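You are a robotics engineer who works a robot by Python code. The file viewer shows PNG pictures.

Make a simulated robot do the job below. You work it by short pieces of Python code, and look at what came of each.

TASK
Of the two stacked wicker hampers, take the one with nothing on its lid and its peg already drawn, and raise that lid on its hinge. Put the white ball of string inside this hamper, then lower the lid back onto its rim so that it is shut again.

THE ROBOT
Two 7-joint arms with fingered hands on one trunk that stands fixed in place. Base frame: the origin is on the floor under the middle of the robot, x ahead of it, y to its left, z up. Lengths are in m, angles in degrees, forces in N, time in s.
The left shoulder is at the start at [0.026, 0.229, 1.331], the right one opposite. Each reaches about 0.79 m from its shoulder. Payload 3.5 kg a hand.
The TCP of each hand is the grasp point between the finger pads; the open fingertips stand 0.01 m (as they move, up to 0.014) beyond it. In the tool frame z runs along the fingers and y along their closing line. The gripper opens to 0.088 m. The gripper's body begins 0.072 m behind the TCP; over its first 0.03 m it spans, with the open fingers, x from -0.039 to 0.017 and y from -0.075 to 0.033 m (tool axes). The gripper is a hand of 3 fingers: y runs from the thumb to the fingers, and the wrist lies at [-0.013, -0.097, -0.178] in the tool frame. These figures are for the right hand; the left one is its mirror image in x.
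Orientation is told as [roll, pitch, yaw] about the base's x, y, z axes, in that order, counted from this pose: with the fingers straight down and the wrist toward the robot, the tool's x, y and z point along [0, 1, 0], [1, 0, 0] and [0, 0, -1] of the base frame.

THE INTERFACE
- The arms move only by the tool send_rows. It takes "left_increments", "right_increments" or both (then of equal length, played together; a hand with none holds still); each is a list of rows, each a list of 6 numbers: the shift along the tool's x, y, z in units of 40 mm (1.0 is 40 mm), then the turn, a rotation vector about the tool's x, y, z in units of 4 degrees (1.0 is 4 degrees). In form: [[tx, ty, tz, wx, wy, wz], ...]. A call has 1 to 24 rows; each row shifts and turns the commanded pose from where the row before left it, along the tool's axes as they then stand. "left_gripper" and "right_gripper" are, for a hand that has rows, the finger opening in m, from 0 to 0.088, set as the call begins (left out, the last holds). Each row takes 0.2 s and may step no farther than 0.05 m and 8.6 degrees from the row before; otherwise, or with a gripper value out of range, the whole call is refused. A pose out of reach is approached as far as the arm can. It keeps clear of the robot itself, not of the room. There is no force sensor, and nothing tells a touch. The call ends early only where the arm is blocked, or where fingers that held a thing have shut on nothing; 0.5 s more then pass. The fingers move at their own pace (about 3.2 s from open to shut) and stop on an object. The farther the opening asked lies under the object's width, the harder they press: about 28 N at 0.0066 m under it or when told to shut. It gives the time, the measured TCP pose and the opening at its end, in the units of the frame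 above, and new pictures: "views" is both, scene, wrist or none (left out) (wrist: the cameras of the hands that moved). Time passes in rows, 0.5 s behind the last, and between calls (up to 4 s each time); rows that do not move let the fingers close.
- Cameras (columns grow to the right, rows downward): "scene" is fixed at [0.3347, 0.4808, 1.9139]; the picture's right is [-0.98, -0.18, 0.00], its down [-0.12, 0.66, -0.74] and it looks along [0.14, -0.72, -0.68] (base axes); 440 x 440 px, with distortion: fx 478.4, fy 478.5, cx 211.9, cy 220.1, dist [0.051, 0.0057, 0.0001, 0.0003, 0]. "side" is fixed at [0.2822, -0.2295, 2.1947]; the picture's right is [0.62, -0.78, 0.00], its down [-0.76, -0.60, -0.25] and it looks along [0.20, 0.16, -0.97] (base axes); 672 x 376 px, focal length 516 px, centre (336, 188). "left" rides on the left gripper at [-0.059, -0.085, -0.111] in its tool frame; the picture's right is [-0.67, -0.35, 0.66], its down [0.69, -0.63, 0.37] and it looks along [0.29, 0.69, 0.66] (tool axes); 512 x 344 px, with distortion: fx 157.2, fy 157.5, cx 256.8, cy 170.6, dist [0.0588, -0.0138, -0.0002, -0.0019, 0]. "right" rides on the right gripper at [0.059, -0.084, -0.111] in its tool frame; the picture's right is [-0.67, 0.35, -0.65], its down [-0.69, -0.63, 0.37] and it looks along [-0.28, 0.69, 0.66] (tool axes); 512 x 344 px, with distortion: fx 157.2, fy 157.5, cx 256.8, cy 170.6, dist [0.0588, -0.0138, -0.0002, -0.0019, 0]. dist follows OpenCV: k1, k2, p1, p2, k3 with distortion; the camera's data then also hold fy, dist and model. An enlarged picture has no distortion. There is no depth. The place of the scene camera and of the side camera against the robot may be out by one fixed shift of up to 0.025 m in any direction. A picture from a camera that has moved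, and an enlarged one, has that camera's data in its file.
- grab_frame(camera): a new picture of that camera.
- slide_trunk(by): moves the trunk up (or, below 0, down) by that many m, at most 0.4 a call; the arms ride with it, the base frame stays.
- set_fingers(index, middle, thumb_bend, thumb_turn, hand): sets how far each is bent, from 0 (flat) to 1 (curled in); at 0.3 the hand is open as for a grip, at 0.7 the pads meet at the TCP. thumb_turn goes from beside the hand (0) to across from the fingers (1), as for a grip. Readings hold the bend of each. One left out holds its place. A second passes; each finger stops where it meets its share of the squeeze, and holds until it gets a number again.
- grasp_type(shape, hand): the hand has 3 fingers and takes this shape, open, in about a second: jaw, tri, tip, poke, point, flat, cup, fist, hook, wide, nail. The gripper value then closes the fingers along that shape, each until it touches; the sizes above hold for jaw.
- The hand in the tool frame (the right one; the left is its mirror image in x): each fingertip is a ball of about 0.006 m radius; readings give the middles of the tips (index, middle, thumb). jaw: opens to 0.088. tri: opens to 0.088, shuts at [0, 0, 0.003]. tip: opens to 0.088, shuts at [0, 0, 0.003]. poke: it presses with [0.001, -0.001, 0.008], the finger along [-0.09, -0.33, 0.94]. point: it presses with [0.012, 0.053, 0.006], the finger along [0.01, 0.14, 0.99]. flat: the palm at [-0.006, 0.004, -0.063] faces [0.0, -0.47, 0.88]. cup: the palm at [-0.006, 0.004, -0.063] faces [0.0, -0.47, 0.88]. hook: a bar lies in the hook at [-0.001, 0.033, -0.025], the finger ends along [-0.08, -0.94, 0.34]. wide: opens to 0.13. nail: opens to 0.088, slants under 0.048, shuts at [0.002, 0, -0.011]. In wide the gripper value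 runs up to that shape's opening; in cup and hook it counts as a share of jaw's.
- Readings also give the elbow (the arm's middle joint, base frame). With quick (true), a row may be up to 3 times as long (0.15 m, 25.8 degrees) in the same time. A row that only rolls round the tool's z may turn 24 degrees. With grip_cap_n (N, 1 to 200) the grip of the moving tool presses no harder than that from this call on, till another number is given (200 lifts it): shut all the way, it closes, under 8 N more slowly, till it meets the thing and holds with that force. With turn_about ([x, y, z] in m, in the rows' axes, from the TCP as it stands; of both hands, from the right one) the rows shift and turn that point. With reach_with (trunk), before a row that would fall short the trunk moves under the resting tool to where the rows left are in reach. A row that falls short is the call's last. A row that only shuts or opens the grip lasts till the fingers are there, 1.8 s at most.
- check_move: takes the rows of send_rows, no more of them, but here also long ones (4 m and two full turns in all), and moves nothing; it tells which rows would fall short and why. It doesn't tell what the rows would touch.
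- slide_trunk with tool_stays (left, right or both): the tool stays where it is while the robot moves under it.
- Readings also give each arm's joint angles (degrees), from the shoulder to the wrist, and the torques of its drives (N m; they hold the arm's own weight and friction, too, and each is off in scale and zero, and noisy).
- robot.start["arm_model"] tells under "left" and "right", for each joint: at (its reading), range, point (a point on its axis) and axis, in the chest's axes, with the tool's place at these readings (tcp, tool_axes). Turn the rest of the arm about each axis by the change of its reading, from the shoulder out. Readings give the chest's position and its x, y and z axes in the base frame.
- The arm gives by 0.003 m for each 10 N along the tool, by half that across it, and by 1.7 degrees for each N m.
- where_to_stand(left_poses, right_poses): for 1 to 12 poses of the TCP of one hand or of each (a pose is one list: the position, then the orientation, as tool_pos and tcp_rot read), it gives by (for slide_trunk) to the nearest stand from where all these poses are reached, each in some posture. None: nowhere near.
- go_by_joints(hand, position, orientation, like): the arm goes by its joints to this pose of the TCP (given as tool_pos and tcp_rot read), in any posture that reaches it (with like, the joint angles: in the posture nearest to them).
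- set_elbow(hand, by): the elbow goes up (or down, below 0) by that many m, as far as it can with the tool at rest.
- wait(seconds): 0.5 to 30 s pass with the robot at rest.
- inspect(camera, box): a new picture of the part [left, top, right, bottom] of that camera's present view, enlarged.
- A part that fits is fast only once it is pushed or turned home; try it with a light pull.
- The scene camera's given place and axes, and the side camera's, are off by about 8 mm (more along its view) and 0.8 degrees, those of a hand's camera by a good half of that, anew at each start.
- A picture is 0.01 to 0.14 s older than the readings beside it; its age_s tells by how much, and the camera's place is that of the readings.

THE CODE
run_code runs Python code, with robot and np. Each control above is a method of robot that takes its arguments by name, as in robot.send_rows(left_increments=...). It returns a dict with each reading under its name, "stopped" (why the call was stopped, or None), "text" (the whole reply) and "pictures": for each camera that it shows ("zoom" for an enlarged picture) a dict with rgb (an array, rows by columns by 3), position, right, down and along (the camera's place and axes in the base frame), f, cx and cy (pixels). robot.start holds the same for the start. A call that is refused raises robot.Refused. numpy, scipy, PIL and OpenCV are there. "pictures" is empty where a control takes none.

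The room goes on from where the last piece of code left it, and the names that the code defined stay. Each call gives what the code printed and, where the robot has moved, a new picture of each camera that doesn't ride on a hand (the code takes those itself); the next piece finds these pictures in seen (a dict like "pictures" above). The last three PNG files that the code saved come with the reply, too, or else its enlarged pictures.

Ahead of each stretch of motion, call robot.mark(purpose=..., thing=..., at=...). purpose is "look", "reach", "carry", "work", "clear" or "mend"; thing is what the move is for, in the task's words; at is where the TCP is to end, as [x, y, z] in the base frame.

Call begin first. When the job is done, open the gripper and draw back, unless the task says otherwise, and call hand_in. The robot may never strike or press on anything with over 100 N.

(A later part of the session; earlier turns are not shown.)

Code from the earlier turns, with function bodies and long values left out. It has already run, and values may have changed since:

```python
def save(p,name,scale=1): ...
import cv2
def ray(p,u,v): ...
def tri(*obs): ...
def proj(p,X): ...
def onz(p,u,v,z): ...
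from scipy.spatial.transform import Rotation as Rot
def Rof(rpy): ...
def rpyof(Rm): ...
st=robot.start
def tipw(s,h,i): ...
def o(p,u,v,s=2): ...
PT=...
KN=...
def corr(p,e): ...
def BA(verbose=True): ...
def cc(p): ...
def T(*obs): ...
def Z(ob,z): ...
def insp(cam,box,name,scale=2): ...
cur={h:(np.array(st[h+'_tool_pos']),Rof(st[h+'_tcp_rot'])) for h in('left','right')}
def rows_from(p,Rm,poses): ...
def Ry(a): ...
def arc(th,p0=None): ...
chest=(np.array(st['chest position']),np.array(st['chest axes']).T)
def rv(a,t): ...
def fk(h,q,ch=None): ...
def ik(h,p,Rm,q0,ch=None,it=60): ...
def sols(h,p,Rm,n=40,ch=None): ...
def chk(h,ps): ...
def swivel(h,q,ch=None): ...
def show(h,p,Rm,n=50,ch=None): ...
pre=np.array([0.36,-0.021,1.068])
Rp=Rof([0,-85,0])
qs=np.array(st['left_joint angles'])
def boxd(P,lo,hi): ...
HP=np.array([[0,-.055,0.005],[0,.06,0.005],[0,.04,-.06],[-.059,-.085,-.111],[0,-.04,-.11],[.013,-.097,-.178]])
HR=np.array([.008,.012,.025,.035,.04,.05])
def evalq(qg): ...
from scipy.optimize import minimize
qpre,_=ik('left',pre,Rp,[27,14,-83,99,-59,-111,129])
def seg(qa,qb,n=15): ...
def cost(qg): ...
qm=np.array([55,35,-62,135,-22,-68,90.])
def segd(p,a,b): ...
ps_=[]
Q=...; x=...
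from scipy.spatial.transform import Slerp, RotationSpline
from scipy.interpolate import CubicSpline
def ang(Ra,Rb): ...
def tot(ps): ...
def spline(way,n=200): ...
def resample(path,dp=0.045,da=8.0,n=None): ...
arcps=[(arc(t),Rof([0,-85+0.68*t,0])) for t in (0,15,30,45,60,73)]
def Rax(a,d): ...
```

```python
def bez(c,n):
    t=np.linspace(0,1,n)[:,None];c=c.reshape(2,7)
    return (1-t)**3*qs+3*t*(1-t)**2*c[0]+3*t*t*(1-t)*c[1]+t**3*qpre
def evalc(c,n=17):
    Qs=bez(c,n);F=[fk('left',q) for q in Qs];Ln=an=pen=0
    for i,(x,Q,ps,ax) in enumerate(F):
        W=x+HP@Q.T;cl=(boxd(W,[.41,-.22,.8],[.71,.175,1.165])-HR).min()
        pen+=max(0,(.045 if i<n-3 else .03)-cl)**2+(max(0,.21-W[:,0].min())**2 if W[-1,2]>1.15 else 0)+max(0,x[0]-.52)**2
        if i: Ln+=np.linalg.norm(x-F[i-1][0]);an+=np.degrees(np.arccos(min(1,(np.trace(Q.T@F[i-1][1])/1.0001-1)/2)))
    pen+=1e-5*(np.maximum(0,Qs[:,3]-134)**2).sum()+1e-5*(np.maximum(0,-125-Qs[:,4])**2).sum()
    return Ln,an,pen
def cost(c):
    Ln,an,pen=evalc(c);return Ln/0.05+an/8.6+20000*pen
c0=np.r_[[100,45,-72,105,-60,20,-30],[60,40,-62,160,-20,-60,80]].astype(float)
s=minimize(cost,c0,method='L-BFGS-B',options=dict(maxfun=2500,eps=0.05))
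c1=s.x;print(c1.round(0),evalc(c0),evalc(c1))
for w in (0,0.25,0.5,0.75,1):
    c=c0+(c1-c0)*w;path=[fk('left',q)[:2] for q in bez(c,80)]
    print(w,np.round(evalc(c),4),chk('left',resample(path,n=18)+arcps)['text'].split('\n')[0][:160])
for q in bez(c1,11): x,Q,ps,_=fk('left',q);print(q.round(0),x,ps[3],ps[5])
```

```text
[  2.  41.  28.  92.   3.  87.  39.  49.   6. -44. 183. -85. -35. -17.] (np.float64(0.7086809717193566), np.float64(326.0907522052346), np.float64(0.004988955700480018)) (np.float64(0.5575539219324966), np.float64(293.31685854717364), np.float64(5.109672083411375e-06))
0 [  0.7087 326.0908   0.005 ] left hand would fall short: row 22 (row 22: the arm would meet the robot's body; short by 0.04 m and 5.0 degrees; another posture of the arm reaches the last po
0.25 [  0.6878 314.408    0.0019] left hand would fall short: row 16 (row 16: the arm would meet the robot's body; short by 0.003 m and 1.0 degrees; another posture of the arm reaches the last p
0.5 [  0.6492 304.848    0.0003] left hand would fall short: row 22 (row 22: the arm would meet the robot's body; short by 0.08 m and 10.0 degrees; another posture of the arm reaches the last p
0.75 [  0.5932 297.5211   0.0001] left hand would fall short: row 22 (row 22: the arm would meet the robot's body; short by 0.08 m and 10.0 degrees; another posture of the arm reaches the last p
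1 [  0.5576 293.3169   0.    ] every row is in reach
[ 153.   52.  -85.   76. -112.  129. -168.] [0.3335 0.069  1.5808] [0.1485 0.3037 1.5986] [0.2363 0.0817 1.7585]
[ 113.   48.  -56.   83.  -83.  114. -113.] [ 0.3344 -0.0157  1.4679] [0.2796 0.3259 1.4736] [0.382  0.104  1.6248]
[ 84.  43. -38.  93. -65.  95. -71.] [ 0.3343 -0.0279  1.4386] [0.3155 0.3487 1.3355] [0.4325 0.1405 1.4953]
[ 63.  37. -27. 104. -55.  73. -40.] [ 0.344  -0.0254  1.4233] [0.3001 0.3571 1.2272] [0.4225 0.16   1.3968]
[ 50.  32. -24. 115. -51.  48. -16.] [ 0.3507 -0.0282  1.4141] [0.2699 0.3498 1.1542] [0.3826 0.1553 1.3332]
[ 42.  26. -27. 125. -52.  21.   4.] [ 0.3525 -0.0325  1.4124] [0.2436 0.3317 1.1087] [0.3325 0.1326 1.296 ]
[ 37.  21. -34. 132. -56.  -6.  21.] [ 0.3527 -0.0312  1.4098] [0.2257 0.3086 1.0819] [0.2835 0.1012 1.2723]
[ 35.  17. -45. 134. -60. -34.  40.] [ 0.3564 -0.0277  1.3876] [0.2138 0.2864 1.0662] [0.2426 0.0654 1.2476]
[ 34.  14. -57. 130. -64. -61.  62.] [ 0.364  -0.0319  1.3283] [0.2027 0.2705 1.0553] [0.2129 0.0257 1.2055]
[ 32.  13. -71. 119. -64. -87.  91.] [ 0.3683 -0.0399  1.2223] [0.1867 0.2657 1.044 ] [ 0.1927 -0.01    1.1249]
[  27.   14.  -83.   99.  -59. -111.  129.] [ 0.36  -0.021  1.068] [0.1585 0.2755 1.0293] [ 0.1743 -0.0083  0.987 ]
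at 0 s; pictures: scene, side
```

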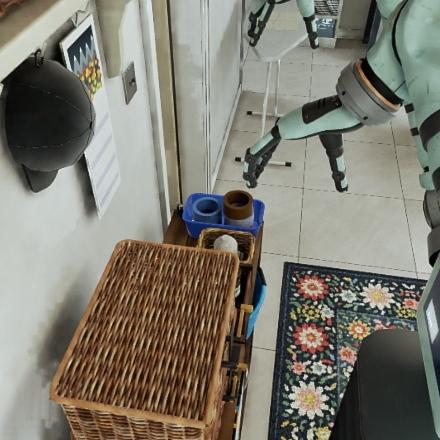

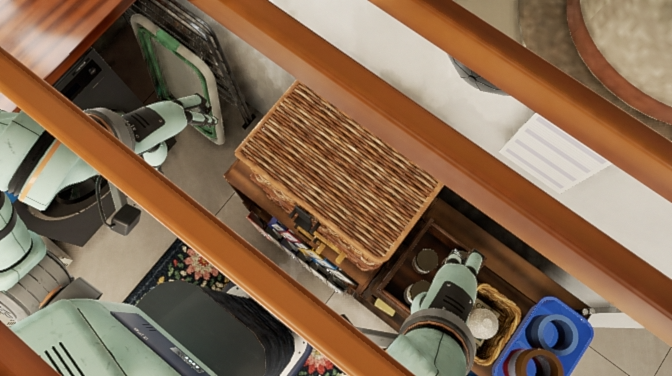

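```python
path=[fk('left',q)[:2] for q in bez(c1,120)]
def orth(M): return Rot.from_matrix(M).as_matrix()
d0=cur['left'][0]-path[0][0]
path=[(p+d0*(1-i/119),orth(Q)) for i,(p,Q) in enumerate(path)]
W=resample(path,0.042,8.3);print(len(W))
last=st
def brief(r):
    print('stopped',r['stopped'],'t',r['time'],'chest',r['chest position'])
    for h in('left','right'): print(h,r[h+'_tool_pos'],r[h+'_tcp_rot'],'w',r[h+'_gripper_width'],'q',r[h+'_joint angles'],'elb',r[h+'_elbow'],'tq',r[h+'_joint torques'],'tips',r[h+'_fingertips'])
def send(left=None,right=None,**kw):
    global last,chest
    for h,ps in(('left',left),('right',right)):
        if ps: kw[h+'_increments']=rows_from(*cur[h],ps)
    r=robot.send_rows(**kw);last=r;chest=(np.array(r['chest position']),np.array(r['chest axes']).T)
    for h,ps in(('left',left),('right',right)):
        if ps:
            m=(np.array(r[h+'_tool_pos']),Rof(r[h+'_tcp_rot']));err=m[0]-ps[-1][0];print(h,'err',err,round(ang(m[1],ps[-1][1]),2))
            cur[h]=ps[-1] if (np.linalg.norm(err)<0.01 and not r['stopped']) else m
    brief(r)
    if r['stopped'] or 'short' in r['text']: print(r['text'])
    return r
ok=lambda t:t.startswith('every row')
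t1=chk('left',W[:24])['text'];t2=chk('left',W[1:24:2]+W[24:][::-2][::-1])['text'];print(t1,t2)
if ok(t1) and ok(t2):
    robot.mark(purpose='reach',thing='lid of the upper wicker hamper (its hasp tab)',at=[0.401,-0.021,1.067])
    r=send(left=W[:24],left_gripper=0.026)
    t3=chk('left',W[24:])['text'];print(t3);print(chk('left',W[24:]+arcps)['text'])
```

```text
39
every row is in reach
left fingertips at the last pose, as now bent (base frame): [[0.316, -0.064, 1.408], [0.31, -0.057, 1.419], [0.393, -0.002, 1.416]] every row is in reach
left fingertips at the last pose, as now bent (base frame): [[0.366, -0.024, 1.116], [0.367, -0.01, 1.117], [0.357, -0.019, 1.018]]
left err [-0.0001  0.0025 -0.0006] 0.48
stopped None t 5.8 chest [-0.0216, -0.001, 1.3002]
left [0.3535, -0.0303, 1.4131] [132.0, 2.9, -143.8] w 0.0254 q [50.0, 39.3, -35.1, 122.6, -15.3, 24.5, -31.5] elb [0.2638, 0.3798, 1.1712] tq [10.64, 3.73, 4.43, 1.52, 0.15, -0.1, 0.04] tips [[-0.0042, 0.0197, 0.003], [0.0092, 0.0193, 0.0034], [0.0001, -0.0199, 0.0032]]
right [0.3779, -0.2753, 1.6022] [0.1, 0.1, 0.0] w 0.0876 q [144.7, 72.4, -81.5, 69.9, 158.2, -139.2, 84.7] elb [0.1435, -0.4045, 1.5497] tq [7.74, -2.26, 3.01, -2.02, -0.23, 0.14, 0.03] tips [[0.0041, 0.0493, 0.0022], [-0.0088, 0.0493, 0.003], [0.0002, -0.0506, 0.0011]]
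every row is in reach
left fingertips at the last pose, as now bent (base frame): [[0.365, -0.024, 1.086], [0.365, -0.01, 1.086], [0.361, -0.019, 1.047]]
left hand would fall short: row 19 (row 19: joint 7 at its end (1 is at the shoulder); short by 0.039 m and 5.0 degrees; another posture of the arm reaches the last pose; with reach_with the robot looks for a place from which the rows are in reach)
left fingertips at the last pose, as now bent (base frame): [[0.548, -0.024, 1.413], [0.548, -0.01, 1.413], [0.516, -0.019, 1.39]]
at 6 s; pictures: scene, side
```

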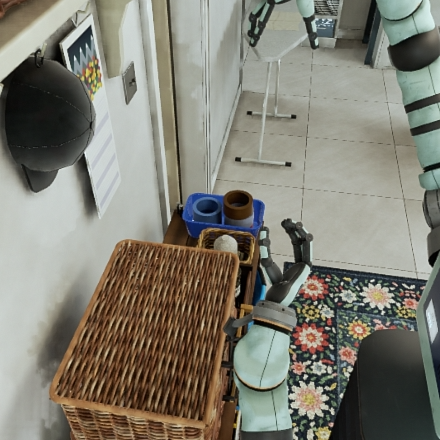

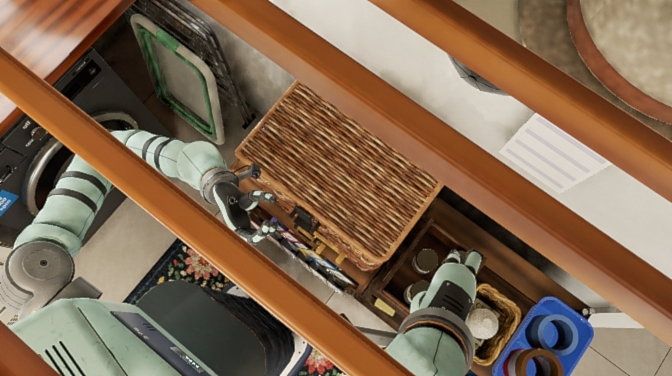

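```python
qn=np.array(last['left_joint angles'])
def jpath(qa,qc,qb,n=80,end=None):
    t=np.linspace(0,1,n)[:,None];Qs=(1-t)**2*qa+2*t*(1-t)*qc+t*t*qb
    P=[fk('left',q)[:2] for q in Qs];d0=cur['left'][0]-P[0][0];d1=end[0]-P[-1][0]
    r0=Rot.from_matrix(cur['left'][1]@P[0][1].T).as_rotvec();r1=Rot.from_matrix(end[1]@P[-1][1].T).as_rotvec()
    return [(p+d0*(1-u)+d1*u,Rot.from_rotvec(r0*(1-u)+r1*u).as_matrix()@orth(Q)) for u,(p,Q) in zip(t[:,0],P)]
def clear(path): return min((boxd(x+HP[2:]@Q.T,[.41,-.22,.8],[.71,.175,1.165])-HR[2:]).min() for x,Q in path),min(boxd(x,[.41,-.22,.8],[.71,.175,1.165]) for x,Q in path)
cands={}
for j5 in (-15,-30):
  for j6 in (-40,-70):
    for j7 in (30,60):
      for j2 in (20,35):
        qc=np.array([38,j2,-45,145,j5,j6,j7.]);path=jpath(qn,qc,qpre,end=(pre,Rp));W2=resample(path,0.045,8.3)
        t=chk('left',W2+arcps[1:])['text'].split('\n')[0][:110] if len(W2)<=19 else 'long'
        cands[j5,j6,j7,j2]=W2;print(j5,j6,j7,j2,len(W2),np.round(tot(path),2),np.round(clear(path),3),t)
```

```text
Traceback (most recent call last):
  File "code26", line 14
    qc=np.array([38,j2,-45,145,j5,j6,j7.]);path=jpath(qn,qc,qpre,end=(pre,Rp));W2=resample(path,0.045,8.3)
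                                        ^
SyntaxError: invalid syntax
at 6 s; pictures: none, as the robot has not moved
```

```python
qn=np.array(last['left_joint angles'])
def jpath(qa,qc,qb,n=80,end=None):
    t=np.linspace(0,1,n)[:,None];Qs=(1-t)**2*qa+2*t*(1-t)*qc+t*t*qb
    P=[fk('left',q)[:2] for q in Qs];d0=cur['left'][0]-P[0][0];d1=end[0]-P[-1][0]
    r0=Rot.from_matrix(cur['left'][1]@P[0][1].T).as_rotvec();r1=Rot.from_matrix(end[1]@P[-1][1].T).as_rotvec()
    return [(p+d0*(1-u)+d1*u,Rot.from_rotvec(r0*(1-u)+r1*u).as_matrix()@orth(Q)) for u,(p,Q) in zip(t[:,0],P)]
def clear(path): return min((boxd(x+HP[2:]@Q.T,[.41,-.22,.8],[.71,.175,1.165])-HR[2:]).min() for x,Q in path),min(boxd(x,[.41,-.22,.8],[.71,.175,1.165]) for x,Q in path)
cands={}
for j5 in (-15,-30):
  for j6 in (-40,-70):
    for j7 in (30,60):
      for j2 in (20,35):
        qc=np.array([38,j2,-45,145,j5,j6,j7],float);path=jpath(qn,qc,qpre,end=(pre,Rp));W2=resample(path,0.045,8.3)
        t=chk('left',W2+arcps[1:])['text'].split('\n')[0][:110] if len(W2)<=19 else 'long'
        cands[j5,j6,j7,j2]=W2;print(j5,j6,j7,j2,len(W2),np.round(tot(path),2),np.round(clear(path),3),t)
```

```text
-15 -40 30 20 16 [  0.41 132.69] [0.014 0.   ] left hand would fall short: row 19 (row 19: joint 7 at its end (1 is at the shoulder); short by 0.039 m and 5.
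-15 -40 30 35 17 [  0.42 133.19] [-0.004  0.   ] every row is in reach
-15 -40 60 20 18 [  0.41 141.64] [0.014 0.   ] left hand would fall short: row 21 (row 21: the arm would meet the robot's body; short by 0.028 m and 4.0 degr
-15 -40 60 35 17 [  0.41 138.83] [-0.003  0.   ] left hand would fall short: row 20 (row 20: the arm would meet the robot's body; short by 0.041 m and 5.0 degr
-15 -70 30 20 16 [  0.41 129.81] [0.013 0.   ] every row is in reach
-15 -70 30 35 17 [  0.44 133.04] [-0.005  0.   ] every row is in reach
-15 -70 60 20 17 [  0.4  132.34] [0.015 0.   ] every row is in reach
-15 -70 60 35 17 [  0.43 132.14] [-0.002  0.   ] every row is in reach
-30 -40 30 20 15 [  0.4  122.75] [0.024 0.   ] left hand would fall short: row 18, 19 (row 18: joint 7 at its end (1 is at the shoulder); short by 0.041 m an
-30 -40 30 35 16 [  0.41 124.76] [0.006 0.   ] left hand would fall short: row 19 (row 19: joint 7 at its end (1 is at the shoulder); short by 0.039 m and 5.
-30 -40 60 20 16 [  0.4  129.84] [0.024 0.   ] left hand would fall short: row 19 (row 19: joint 7 at its end (1 is at the shoulder); short by 0.039 m and 5.
-30 -40 60 35 16 [  0.41 128.07] [0.008 0.   ] left hand would fall short: row 19 (row 19: joint 7 at its end (1 is at the shoulder); short by 0.039 m and 5.
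-30 -70 30 20 15 [  0.4  122.36] [0.025 0.   ] left hand would fall short: row 18, 19 (row 18: joint 7 at its end (1 is at the shoulder); short by 0.041 m an
-30 -70 30 35 16 [  0.44 127.11] [0.008 0.   ] left hand would fall short: row 19 (row 19: the arm would meet the robot's body; short by 0.009 m and 1.0 degr
-30 -70 60 20 16 [  0.4  121.74] [0.027 0.   ] left hand would fall short: row 19 (row 19: the arm would meet the robot's body; short by 0.039 m and 5.0 degr
-30 -70 60 35 16 [  0.43 123.17] [0.011 0.   ] left hand would fall short: row 19, 20 (row 19: joint 7 at its end (1 is at the shoulder); short by 0.039 m an
at 6 s; pictures: scene, side
```

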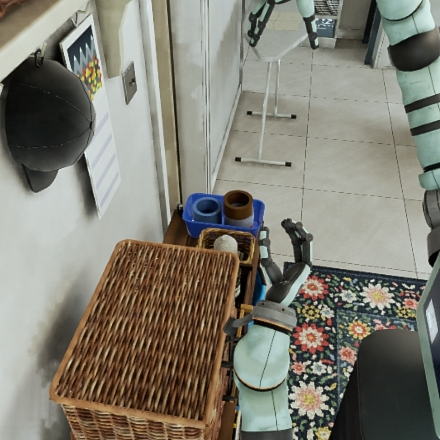

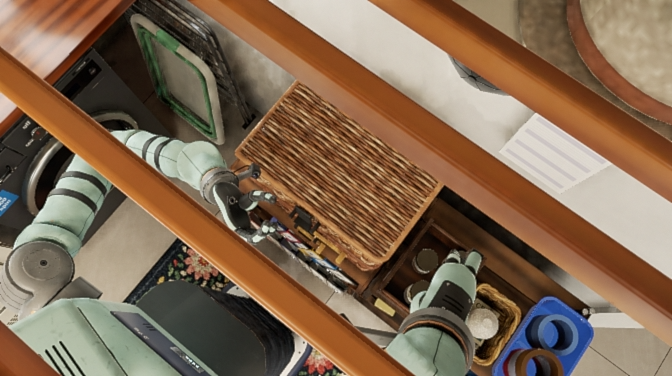

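```python
def mk(j5,j6,j7,j2):
    path=jpath(qn,np.array([38,j2,-45,145,j5,j6,j7],float),qpre,end=(pre,Rp))
    out=[]
    for p,Q in path:
        lim=0.372+0.05*np.clip((p[2]-1.19)/0.15,0,1);p=p.copy()
        if p[0]>0.36: p[0]=0.36+(lim-0.36)*np.tanh((p[0]-0.36)/(lim-0.36))
        out.append((p,Q))
    return out
cands={}
for k in [(-15,-70,60,20),(-15,-70,30,20),(-15,-70,60,35),(-15,-70,45,28),(-5,-70,45,28),(-10,-60,45,35),(-5,-80,45,20)]:
    path=mk(*k);W2=resample(path,0.045,8.3);cands[k]=W2
    t=chk('left',W2+arcps[1:])['text'].split('\n')[0][:110] if len(W2)<=19 else 'long'
    print(k,len(W2),np.round(tot(path),2),np.round(clear(path),3),t)
for p,Q in cands[(-15,-70,45,28)]: print(p,Q[:,2].round(2),'w',(p+Q@HP[5]).round(3),'cam',(p+Q@HP[3]).round(3))
```

```text
(-15, -70, 60, 20) 16 [  0.38 132.34] [0.059 0.038] every row is in reach
(-15, -70, 30, 20) 16 [  0.38 129.81] [0.055 0.038] every row is in reach
(-15, -70, 60, 35) 16 [  0.39 132.14] [0.051 0.038] every row is in reach
(-15, -70, 45, 28) 16 [  0.38 130.82] [0.052 0.038] every row is in reach
(-5, -70, 45, 28) 17 [  0.38 137.33] [0.054 0.038] every row is in reach
(-10, -60, 45, 35) 17 [  0.38 135.11] [0.049 0.038] every row is in reach
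(-5, -80, 45, 20) 17 [  0.38 136.82] [0.056 0.038] every row is in reach
[ 0.3639 -0.0402  1.4019] [ 0.53 -0.6   0.6 ] w [0.34  0.134 1.3  ] cam [0.391 0.051 1.283]
[ 0.3746 -0.0449  1.3888] [ 0.64 -0.57  0.52] w [0.329 0.127 1.292] cam [0.381 0.047 1.268]
[ 0.3847 -0.0472  1.3745] [ 0.73 -0.53  0.44] w [0.318 0.121 1.283] cam [0.371 0.043 1.253]
[ 0.3935 -0.0475  1.3587] [ 0.8  -0.48  0.35] w [0.306 0.115 1.274] cam [0.359 0.039 1.239]
[ 0.4005 -0.0461  1.3417] [ 0.87 -0.43  0.25] w [0.295 0.109 1.264] cam [0.346 0.034 1.225]
[ 0.4039 -0.0432  1.3232] [ 0.91 -0.37  0.16] w [0.281 0.102 1.253] cam [0.331 0.029 1.211]
[ 0.4038 -0.039   1.3032] [ 0.95 -0.31  0.07] w [0.264 0.095 1.242] cam [0.314 0.022 1.197]
[ 0.4003 -0.0339  1.2818] [ 0.97 -0.25 -0.02] w [0.246 0.088 1.229] cam [0.296 0.015 1.183]
[ 0.3943 -0.028   1.2587] [ 0.98 -0.19 -0.11] w [0.228 0.079 1.214] cam [0.277 0.007 1.169]
[ 0.3866 -0.0215  1.2339] [ 0.97 -0.13 -0.19] w [0.209 0.07  1.197] cam [ 0.26  -0.003  1.153]
[ 0.3777 -0.0148  1.2072] [ 0.97 -0.07 -0.25] w [0.191 0.059 1.177] cam [ 0.244 -0.014  1.135]
[ 0.372  -0.0084  1.1783] [ 0.95 -0.01 -0.3 ] w [0.178 0.046 1.152] cam [ 0.235 -0.026  1.114]
[ 0.372  -0.0035  1.1469] [ 0.95  0.04 -0.32] w [0.174 0.03  1.119] cam [ 0.237 -0.039  1.089]
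[ 0.372  -0.0029  1.1146] [ 0.96  0.07 -0.29] w [0.173 0.013 1.077] cam [ 0.242 -0.055  1.056]
[ 0.3719 -0.0095  1.0873] [ 0.98  0.06 -0.2 ] w [ 0.178 -0.001  1.029] cam [ 0.249 -0.069  1.022]
[ 0.36  -0.021  1.068] [ 1.    0.   -0.09] w [ 0.174 -0.008  0.987] cam [ 0.242 -0.08   0.993]
at 6 s; pictures: scene, side
```

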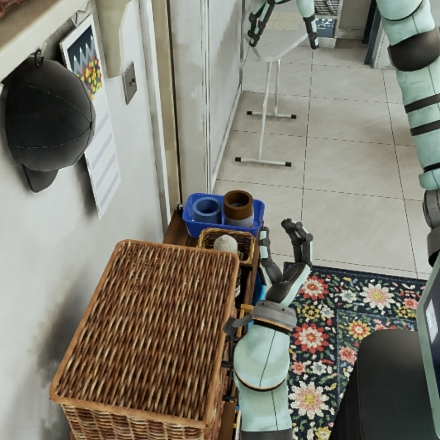

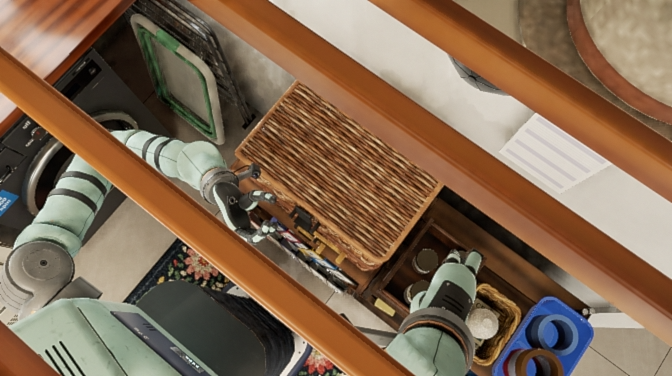

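```python
W2=list(cands[(-15,-70,45,28)]);W2[-1]=(np.array([0.372,-0.022,1.068]),Rp)
t=chk('left',W2+arcps[1:])['text'];print(t)
if ok(t):
    r=send(left=W2)
    Lf=robot.grab_frame(camera='left')['pictures']['left'];Lf['cam']='left'
    u=proj(cc(Lf),[0.39,-0.021,1.075]);print(u)
    A6=insp('left',[u[0]-60,u[1]-45,u[0]+60,u[1]+45],'a.png')
    S9=insp('scene',[205,305,280,380],'b.png')
    save(Lf,'c.png',2)
```

```text
every row is in reach
left fingertips at the last pose, as now bent (base frame): [[0.548, -0.024, 1.413], [0.548, -0.01, 1.413], [0.517, -0.019, 1.39]]
left err [-0.0011  0.0005 -0.0017] 0.3
stopped None t 10.2 chest [-0.022, -0.0022, 1.3012]
left [0.3709, -0.0215, 1.0663] [1.2, -85.2, -1.4] w 0.0254 q [11.7, 9.8, -67.4, 97.1, -85.0, -86.6, 124.3] elb [0.0857, 0.2625, 1.0017] tq [4.2, -3.7, 1.09, 4.64, -0.49, -0.41, 0.08] tips [[-0.0042, 0.0197, 0.003], [0.0092, 0.0193, 0.0034], [0.0001, -0.0199, 0.0032]]
right [0.3781, -0.277, 1.6022] [0.1, 0.1, 0.0] w 0.0876 q [144.5, 72.3, -81.4, 69.7, 158.0, -139.1, 84.5] elb [0.1438, -0.4045, 1.5531] tq [7.87, -2.26, 2.78, -1.65, -0.14, 0.06, 0.09] tips [[0.0041, 0.0493, 0.0022], [-0.0088, 0.0493, 0.003], [0.0002, -0.0506, 0.0011]]
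[267.4761 202.6722]
at 10 s; pictures: scene, side, a.png, b.png, c.png
```

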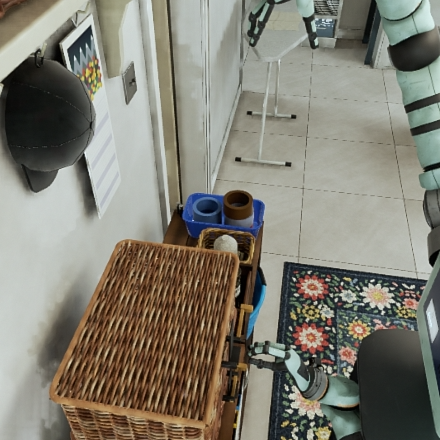

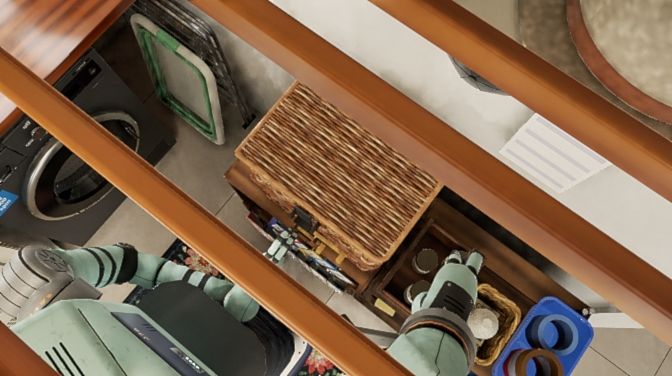

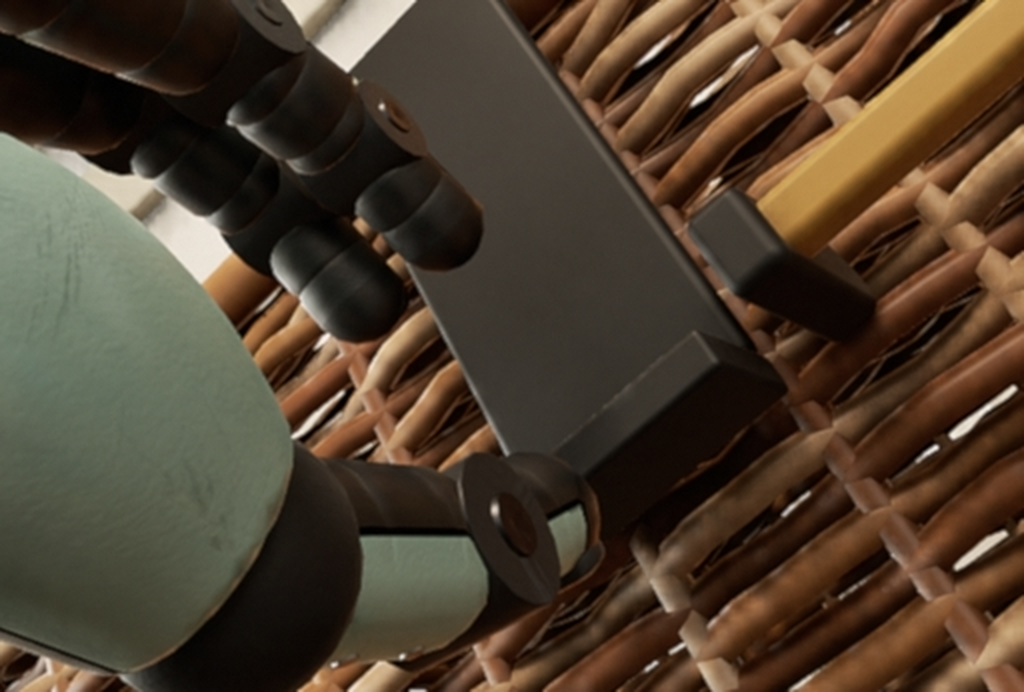

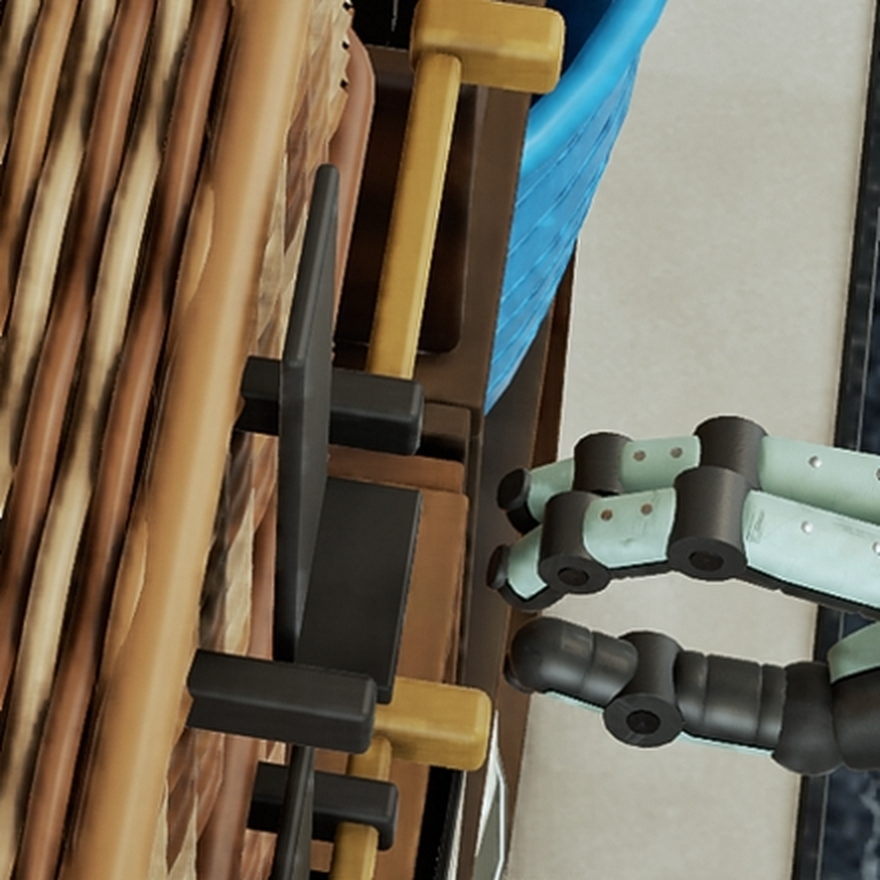

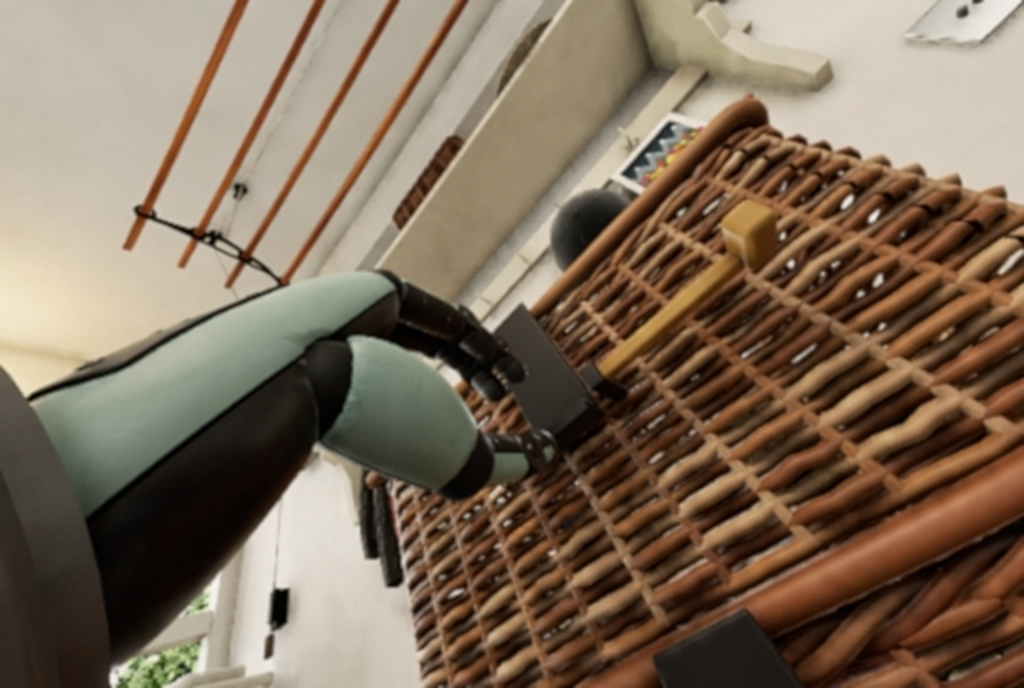

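```python
PT['toR']+= [o(A6,695,332),o(S9,418,491)]
PT['ptR']+=[o(Lf,521,304)]
KN+=[(tipw(last,'left',0),o(A6,438,225)),(tipw(last,'left',1),o(A6,360,296)),(tipw(last,'left',2),o(S9,546,655)),(tipw(last,'left',1),o(S9,530,577))]
E=BA()
def onx(ob,x):
    oo,d=ray(cc(ob[0]),ob[1],ob[2]);return oo+d*(x-oo[0])/d[0]
def ony(ob,y):
    oo,d=ray(cc(ob[0]),ob[1],ob[2]);return oo+d*(y-oo[1])/d[1]
c_=T(*PT['toR'])[0];print(c_,onx(o(A6,695,332),c_[0]),onx(o(A6,718,362),c_[0]),ony(o(A6,787,390),c_[1]),ony(o(A6,752,352),c_[1]))
print(Z(o(S9,328,477),c_[2]),Z(o(S9,418,491),c_[2]),Z(o(S9,391,690),c_[2]))
```

```text
cost 38.56187671628034 181 shift [ 0.0062  0.0199 -0.0017]
left [ 0.002  -0.      0.0121] [ 0.3023  0.0746 -0.3629]
right [ 0.0031  0.0049 -0.0002] [-0.0672 -0.2566  0.236 ]
side [-0.0123 -0.0115  0.0124] [-0.0162 -0.0196  0.6484]
scene [-0.0186  0.0132 -0.0264] [-0.0382 -0.2933  0.2463]
ptL [ 0.4154 -0.001   1.1558] [0.002, 0.0006, 0.0002, 0.0014]
ptR [ 0.4156 -0.0385  1.1561] [0.0003, 0.001, 0.0012, 0.0008, 0.0007]
toR [ 0.3978 -0.0392  1.0641] [0.0004, 0.0002, 0.0004, 0.0002, 0.0002, 0.0001]
toL [ 0.3976 -0.0006  1.0643] [0.0005, 0.0004, 0.0001]
tiR [ 0.4161 -0.0387  1.0626] [0.0013, 0.0002, 0.0011]
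tiL [ 0.4136 -0.0014  1.0683] [0.0003, 0.0005, 0.0006]
peg [ 0.3859 -0.1335  1.0781] [0.0003, 0.0004, 0.0004, 0.0001]
ball [ 0.503  -0.4902  0.9237] [0.0015, 0.0008, 0.0003, 0.0007]
blue [ 0.5883 -0.6426  0.9026] [0.0012, 0.0014, 0.0003]
brown [ 0.4884 -0.6429  0.9468] [0.0048, 0.004, 0.0009]
j1 [ 0.4591 -0.3221  0.9741] [0.0002, 0.0002]
j2 [ 0.5794 -0.3575  0.9366] [0.0003, 0.0003]
j3 [ 0.5445 -0.2943  0.8943] [0.0003, 0.0003]
calL [ 0.7691 -0.2639  1.1567] [0.0011, 0.0009, 0.0012, 0.0009]
lidFL [0.4261 0.173  1.1473] [0.0004, 0.0011, 0.0014]
spike [ 0.4334 -0.2098  1.1542] [0.0006, 0.0006]
capb [ 0.6865 -0.1534  1.4864] [0.0011, 0.0007, 0.0004, 0.0009]
calR [ 0.7685 -0.4131  1.1578] [0.0009, 0.0008, 0.0002]
calpic [ 0.7645 -0.2764  1.4347] [0.0, 0.0]
calpic2 [ 0.7666 -0.2779  1.5602] [0.0001, 0.0001]
[-0.056  -0.2544 -0.7091 -0.016  -0.1058 -0.4436  1.0462 -0.1325  0.3176 -0.1906  0.3411 -1.3602  0.1428 -0.7637  0.4157  0.2721 -0.547  -0.6813
 -0.1487  0.738   0.9692  0.9057 -0.2557  0.6921 -0.2623  0.1988]
[ 0.3978 -0.0392  1.0641] [ 0.3978 -0.0393  1.064 ] [ 0.3978 -0.0396  1.0592] [ 0.4188 -0.0392  1.0594] [ 0.4155 -0.0392  1.065 ]
[ 0.4138 -0.0392  1.0641] [ 0.3979 -0.0393  1.0641] [0.3968 0.0001 1.0641]
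at 10 s; pictures: none, as the robot has not moved
```

```python
def lin(h,p,Q,n,start=None):
    p0,Q0=start or cur[h];rv_=Rot.from_matrix(Q@Q0.T).as_rotvec()
    return [(p0+(np.array(p)-p0)*k/n,Rot.from_rotvec(rv_*k/n).as_matrix()@Q0) for k in range(1,n+1)]
g=np.array([0.4022,-0.022,1.063])
robot.mark(purpose='reach',thing='lid of the upper wicker hamper (its hasp tab)',at=g.tolist())
r=send(left=lin('left',g,Rp,4),left_gripper=0.018)
r=send(left=[cur['left']]*3,left_gripper=0.0,grip_cap_n=14)
A7=insp('left',[205,150,325,240],'a.png')
S10=insp('scene',[205,305,280,380],'b.png')
```

```text
left err [-0.0009  0.0019  0.0007] 0.26
stopped None t 11.6 chest [-0.0219, -0.002, 1.3012]
left [0.4013, -0.0201, 1.0637] [2.5, -85.1, -2.6] w 0.0192 q [14.7, 8.7, -64.5, 92.7, -84.0, -84.9, 126.5] elb [0.0999, 0.2592, 1.0039] tq [4.94, -2.78, 1.22, 5.13, -0.4, -0.3, 0.05] tips [[-0.0047, 0.0153, 0.003], [0.0088, 0.0145, 0.0032], [-0.0003, -0.0162, 0.0024]]
right [0.378, -0.2769, 1.6023] [0.1, 0.1, 0.0] w 0.0876 q [144.5, 72.3, -81.4, 69.8, 158.0, -139.1, 84.5] elb [0.1438, -0.4045, 1.5531] tq [7.73, -2.35, 2.86, -1.94, -0.12, 0.04, 0.06] tips [[0.0041, 0.0493, 0.0022], [-0.0088, 0.0493, 0.003], [0.0002, -0.0506, 0.0011]]
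left err [-0.0014  0.0022  0.0006] 0.24
stopped None t 13.2 chest [-0.0222, -0.0018, 1.3012]
left [0.4008, -0.0198, 1.0636] [2.5, -85.1, -2.5] w 0.0009 q [14.6, 8.8, -64.5, 92.8, -84.0, -84.9, 126.5] elb [0.1018, 0.2545, 1.0053] tq [5.99, -3.81, 1.41, 4.87, -0.54, -0.39, 0.11] tips [[-0.0057, 0.0064, 0.0025], [0.0095, 0.0062, 0.0023], [-0.0003, -0.0079, 0.0039]]
right [0.3772, -0.2761, 1.6005] [0.1, 0.1, 0.0] w 0.0876 q [144.5, 72.3, -81.4, 69.8, 158.1, -139.2, 84.5] elb [0.1438, -0.4045, 1.5531] tq [7.2, -2.39, 3.22, -1.91, -0.24, 0.13, 0.02] tips [[0.0041, 0.0493, 0.0022], [-0.0088, 0.0493, 0.003], [0.0002, -0.0506, 0.0011]]
at 13 s; pictures: scene, side, a.png, b.png
```

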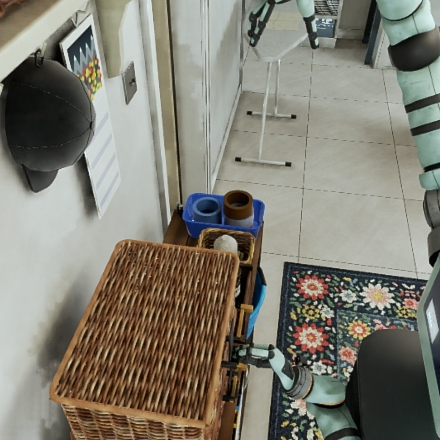

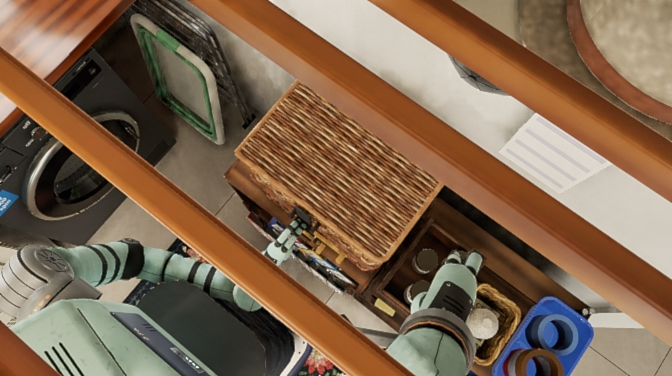

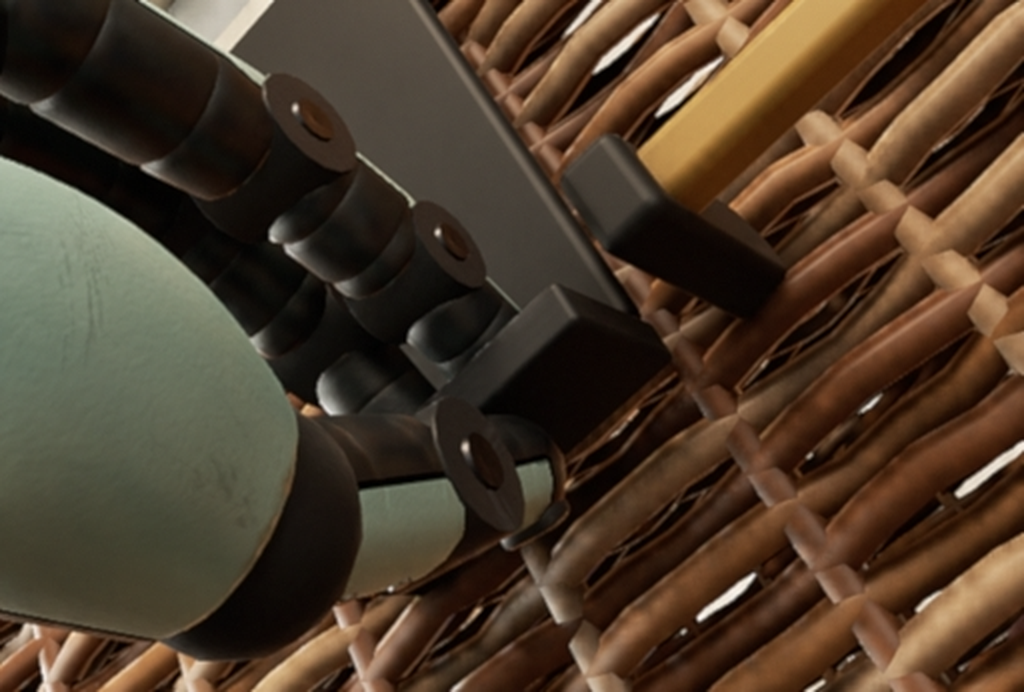

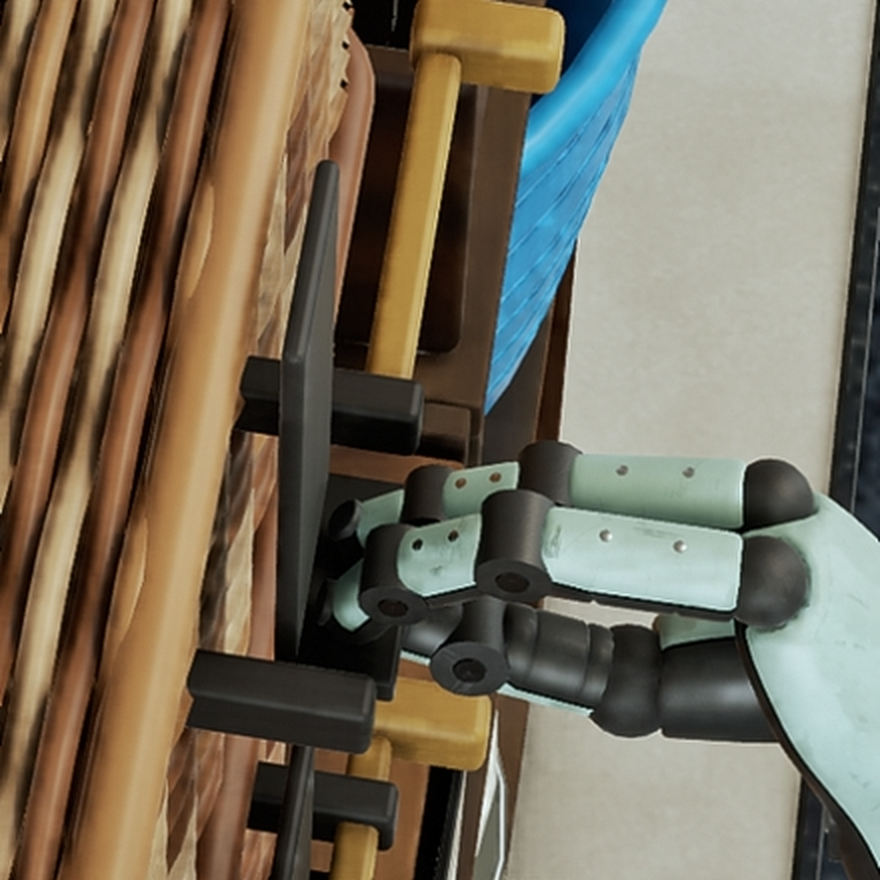

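```python
H=np.array([0.697,-0.022,1.148]);pin0=g+Rp@[0,0,0.003]
def lidpose(t,H_=None,k=0.72):
    H_=H if H_ is None else H_
    Q=Ry(k*t)@Rp;return (H_+Ry(t)@(pin0-H_)-Q@[0,0,0.003],Q)
ths=[1,2.5,5,8,11,14,17,20,23,26,28.5,30]
t=chk('left',[lidpose(a) for a in ths+list(np.linspace(33,73,12))])['text'];print(t)
if ok(t):
    robot.mark(purpose='work',thing='raise the lid of the upper hamper on its hinge',at=lidpose(73)[0].tolist())
    r=send(left=[lidpose(a) for a in ths])
    A8=insp('left',[205,150,325,240],'a.png')
    S11=insp('scene',[30,150,300,420],'b.png',2.5)
    B7=insp('right',[0,40,210,230],'c.png')
```

```text
every row is in reach
left fingertips at the last pose, as now bent (base frame): [[0.534, -0.026, 1.405], [0.534, -0.011, 1.405], [0.523, -0.02, 1.397]]
left err [-0.0002  0.0008 -0.0004] 0.16
stopped None t 16.1 chest [-0.0219, -0.0021, 1.3007]
left [0.3988, -0.0212, 1.221] [-0.2, -63.5, 0.1] w 0.0006 q [20.9, -2.4, -54.4, 127.3, -39.9, -86.1, 68.5] elb [0.1313, 0.1984, 1.0123] tq [6.68, -4.83, 0.85, 4.21, -0.49, 0.18, 0.13] tips [[-0.0057, 0.0064, 0.0025], [0.0095, 0.0062, 0.0023], [-0.0008, -0.007, 0.0027]]
right [0.3777, -0.2766, 1.6001] [0.1, 0.1, 0.0] w 0.0876 q [144.6, 72.3, -81.4, 69.6, 158.1, -139.2, 84.5] elb [0.1438, -0.4045, 1.5531] tq [7.84, -3.04, 2.86, -2.11, -0.14, 0.03, 0.08] tips [[0.0041, 0.0493, 0.0022], [-0.0088, 0.0493, 0.003], [0.0002, -0.0506, 0.0011]]
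at 16 s; pictures: scene, side, a.png, b.png, c.png
```

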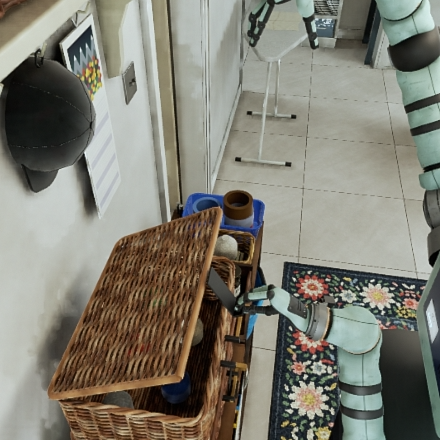

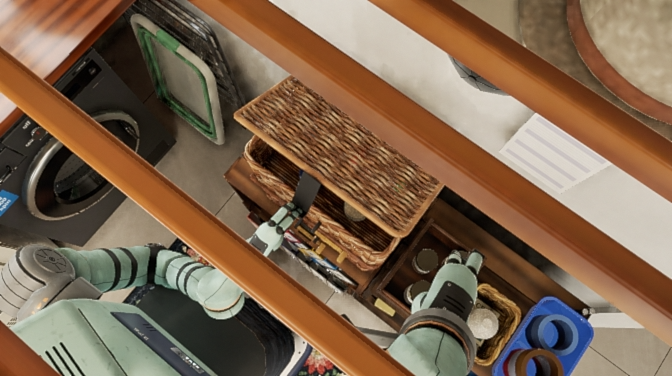

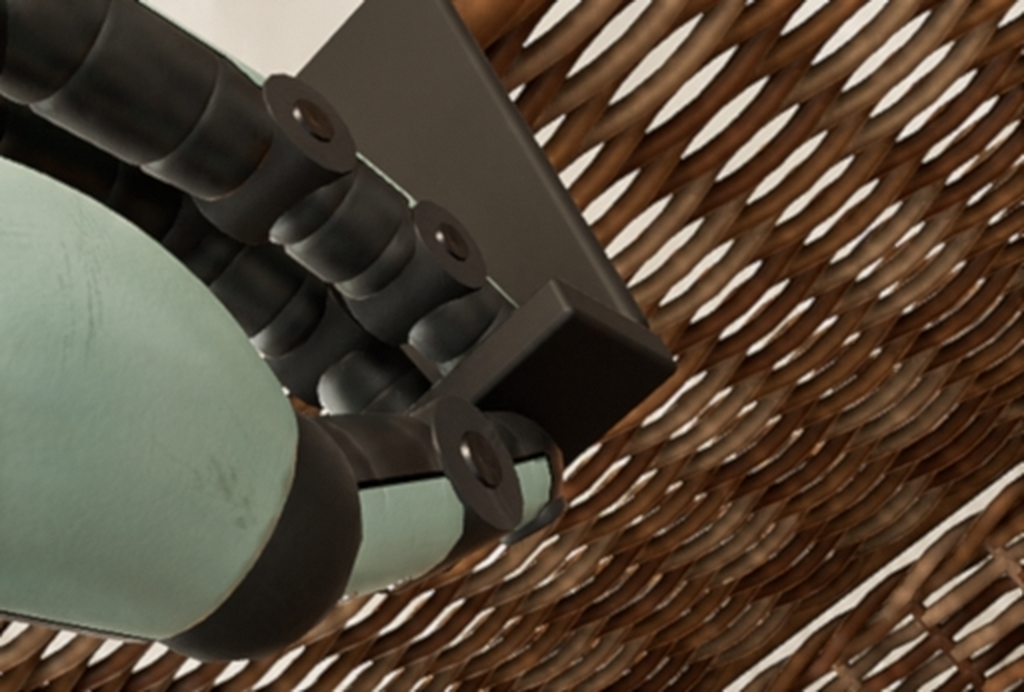

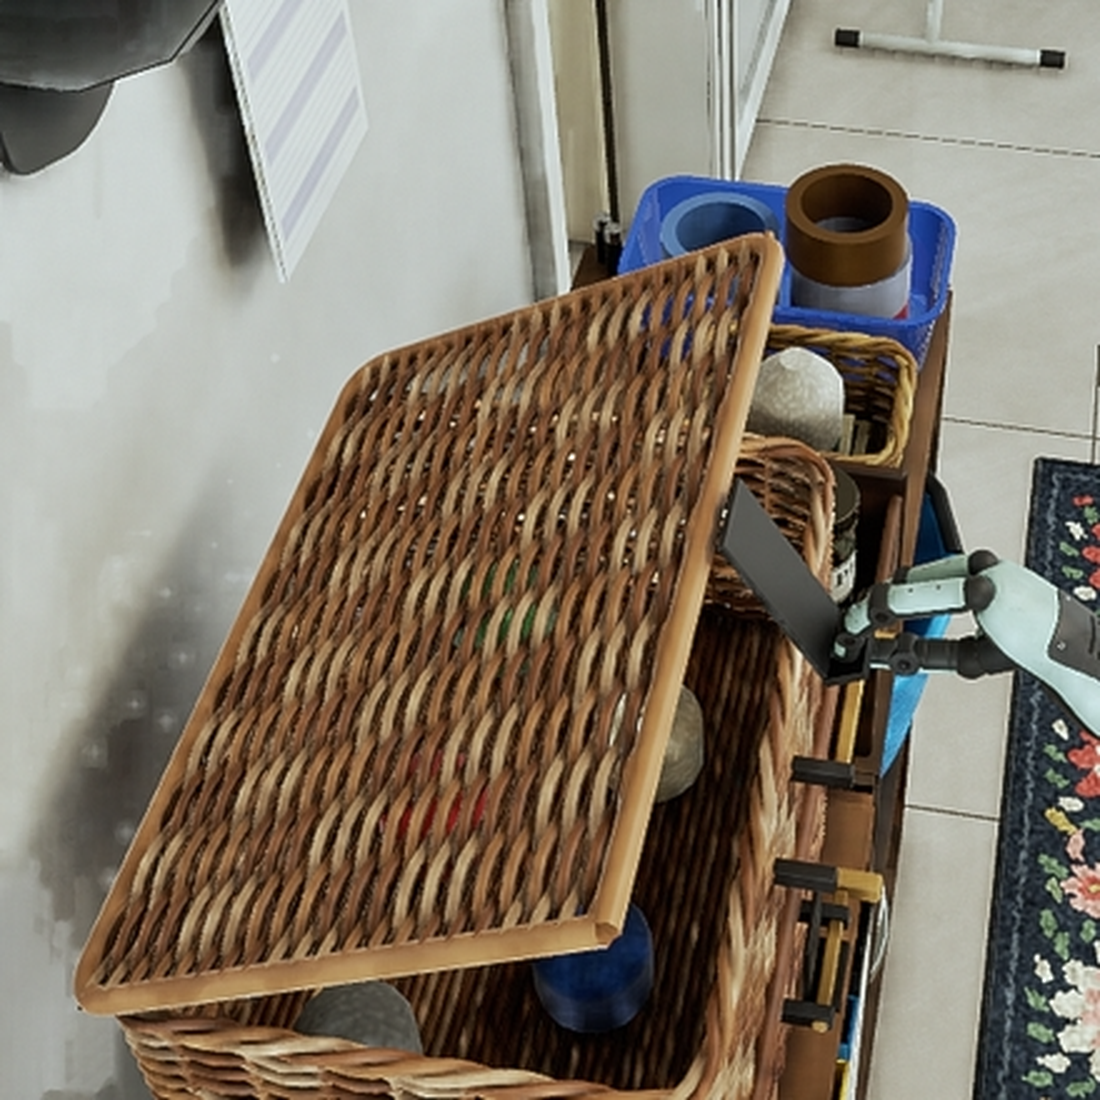

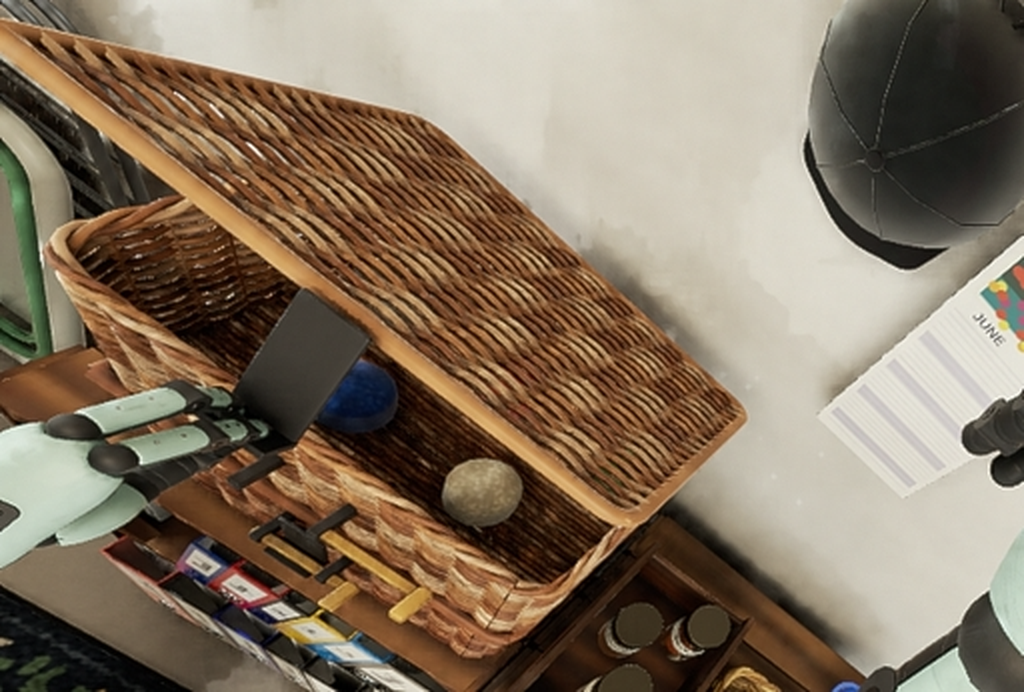

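```python
S12=insp('scene',[205,305,280,380],'b.png')
def shift(pa,pb,box):
    x0,y0,x1,y1=box;t=pa['rgb'][y0:y1,x0:x1].astype(np.uint8);m=cv2.matchTemplate(pb['rgb'].astype(np.uint8),t,cv2.TM_CCOEFF_NORMED);_,v,_,l=cv2.minMaxLoc(m);return l[0]-x0,l[1]-y0,v
sh=shift(S9,S12,(92,322,170,378));print('loop shift px',sh,'(0.35 mm/px)')
ths=[31.5,34]+list(np.arange(37,71,3.0))+[72.5,74]
t=chk('left',[lidpose(a) for a in ths])['text'];print(t)
if ok(t) and abs(sh[0])<8 and abs(sh[1])<8:
    robot.mark(purpose='work',thing='raise the lid of the upper hamper on its hinge',at=lidpose(74)[0].tolist())
    r=send(left=[lidpose(a) for a in ths])
    A9=insp('left',[205,150,325,240],'a.png')
    S13=insp('scene',[40,220,260,440],'b.png',2.5)
    B8=insp('right',[0,60,210,230],'c.png')
```

```text
loop shift px (-6, -3, 0.6548618078231812) (0.35 mm/px)
every row is in reach
left fingertips at the last pose, as now bent (base frame): [[0.539, -0.026, 1.408], [0.539, -0.011, 1.408], [0.527, -0.02, 1.402]]
left err [-0.0014  0.0011  0.0008] 0.17
stopped None t 19.7 chest [-0.0218, -0.0025, 1.3014]
left [0.5316, -0.0209, 1.4084] [0.2, -31.7, -0.1] w 0.0005 q [81.8, 0.6, -15.8, 93.8, 44.1, -136.7, 84.4] elb [0.3245, 0.149, 1.2644] tq [11.09, 3.36, 2.45, 1.18, -0.44, -0.17, 0.07] tips [[-0.0041, 0.0058, 0.0029], [0.0092, 0.0058, 0.0042], [-0.0008, -0.007, 0.0027]]
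right [0.3772, -0.2765, 1.6004] [0.1, 0.1, 0.0] w 0.0876 q [144.6, 72.3, -81.4, 69.9, 158.1, -139.2, 84.6] elb [0.1418, -0.4007, 1.5495] tq [7.25, -2.43, 2.83, -1.65, -0.16, 0.13, 0.09] tips [[0.0041, 0.0493, 0.0022], [-0.0088, 0.0493, 0.003], [0.0002, -0.0506, 0.0011]]
at 20 s; pictures: scene, side, a.png, b.png, c.png
```

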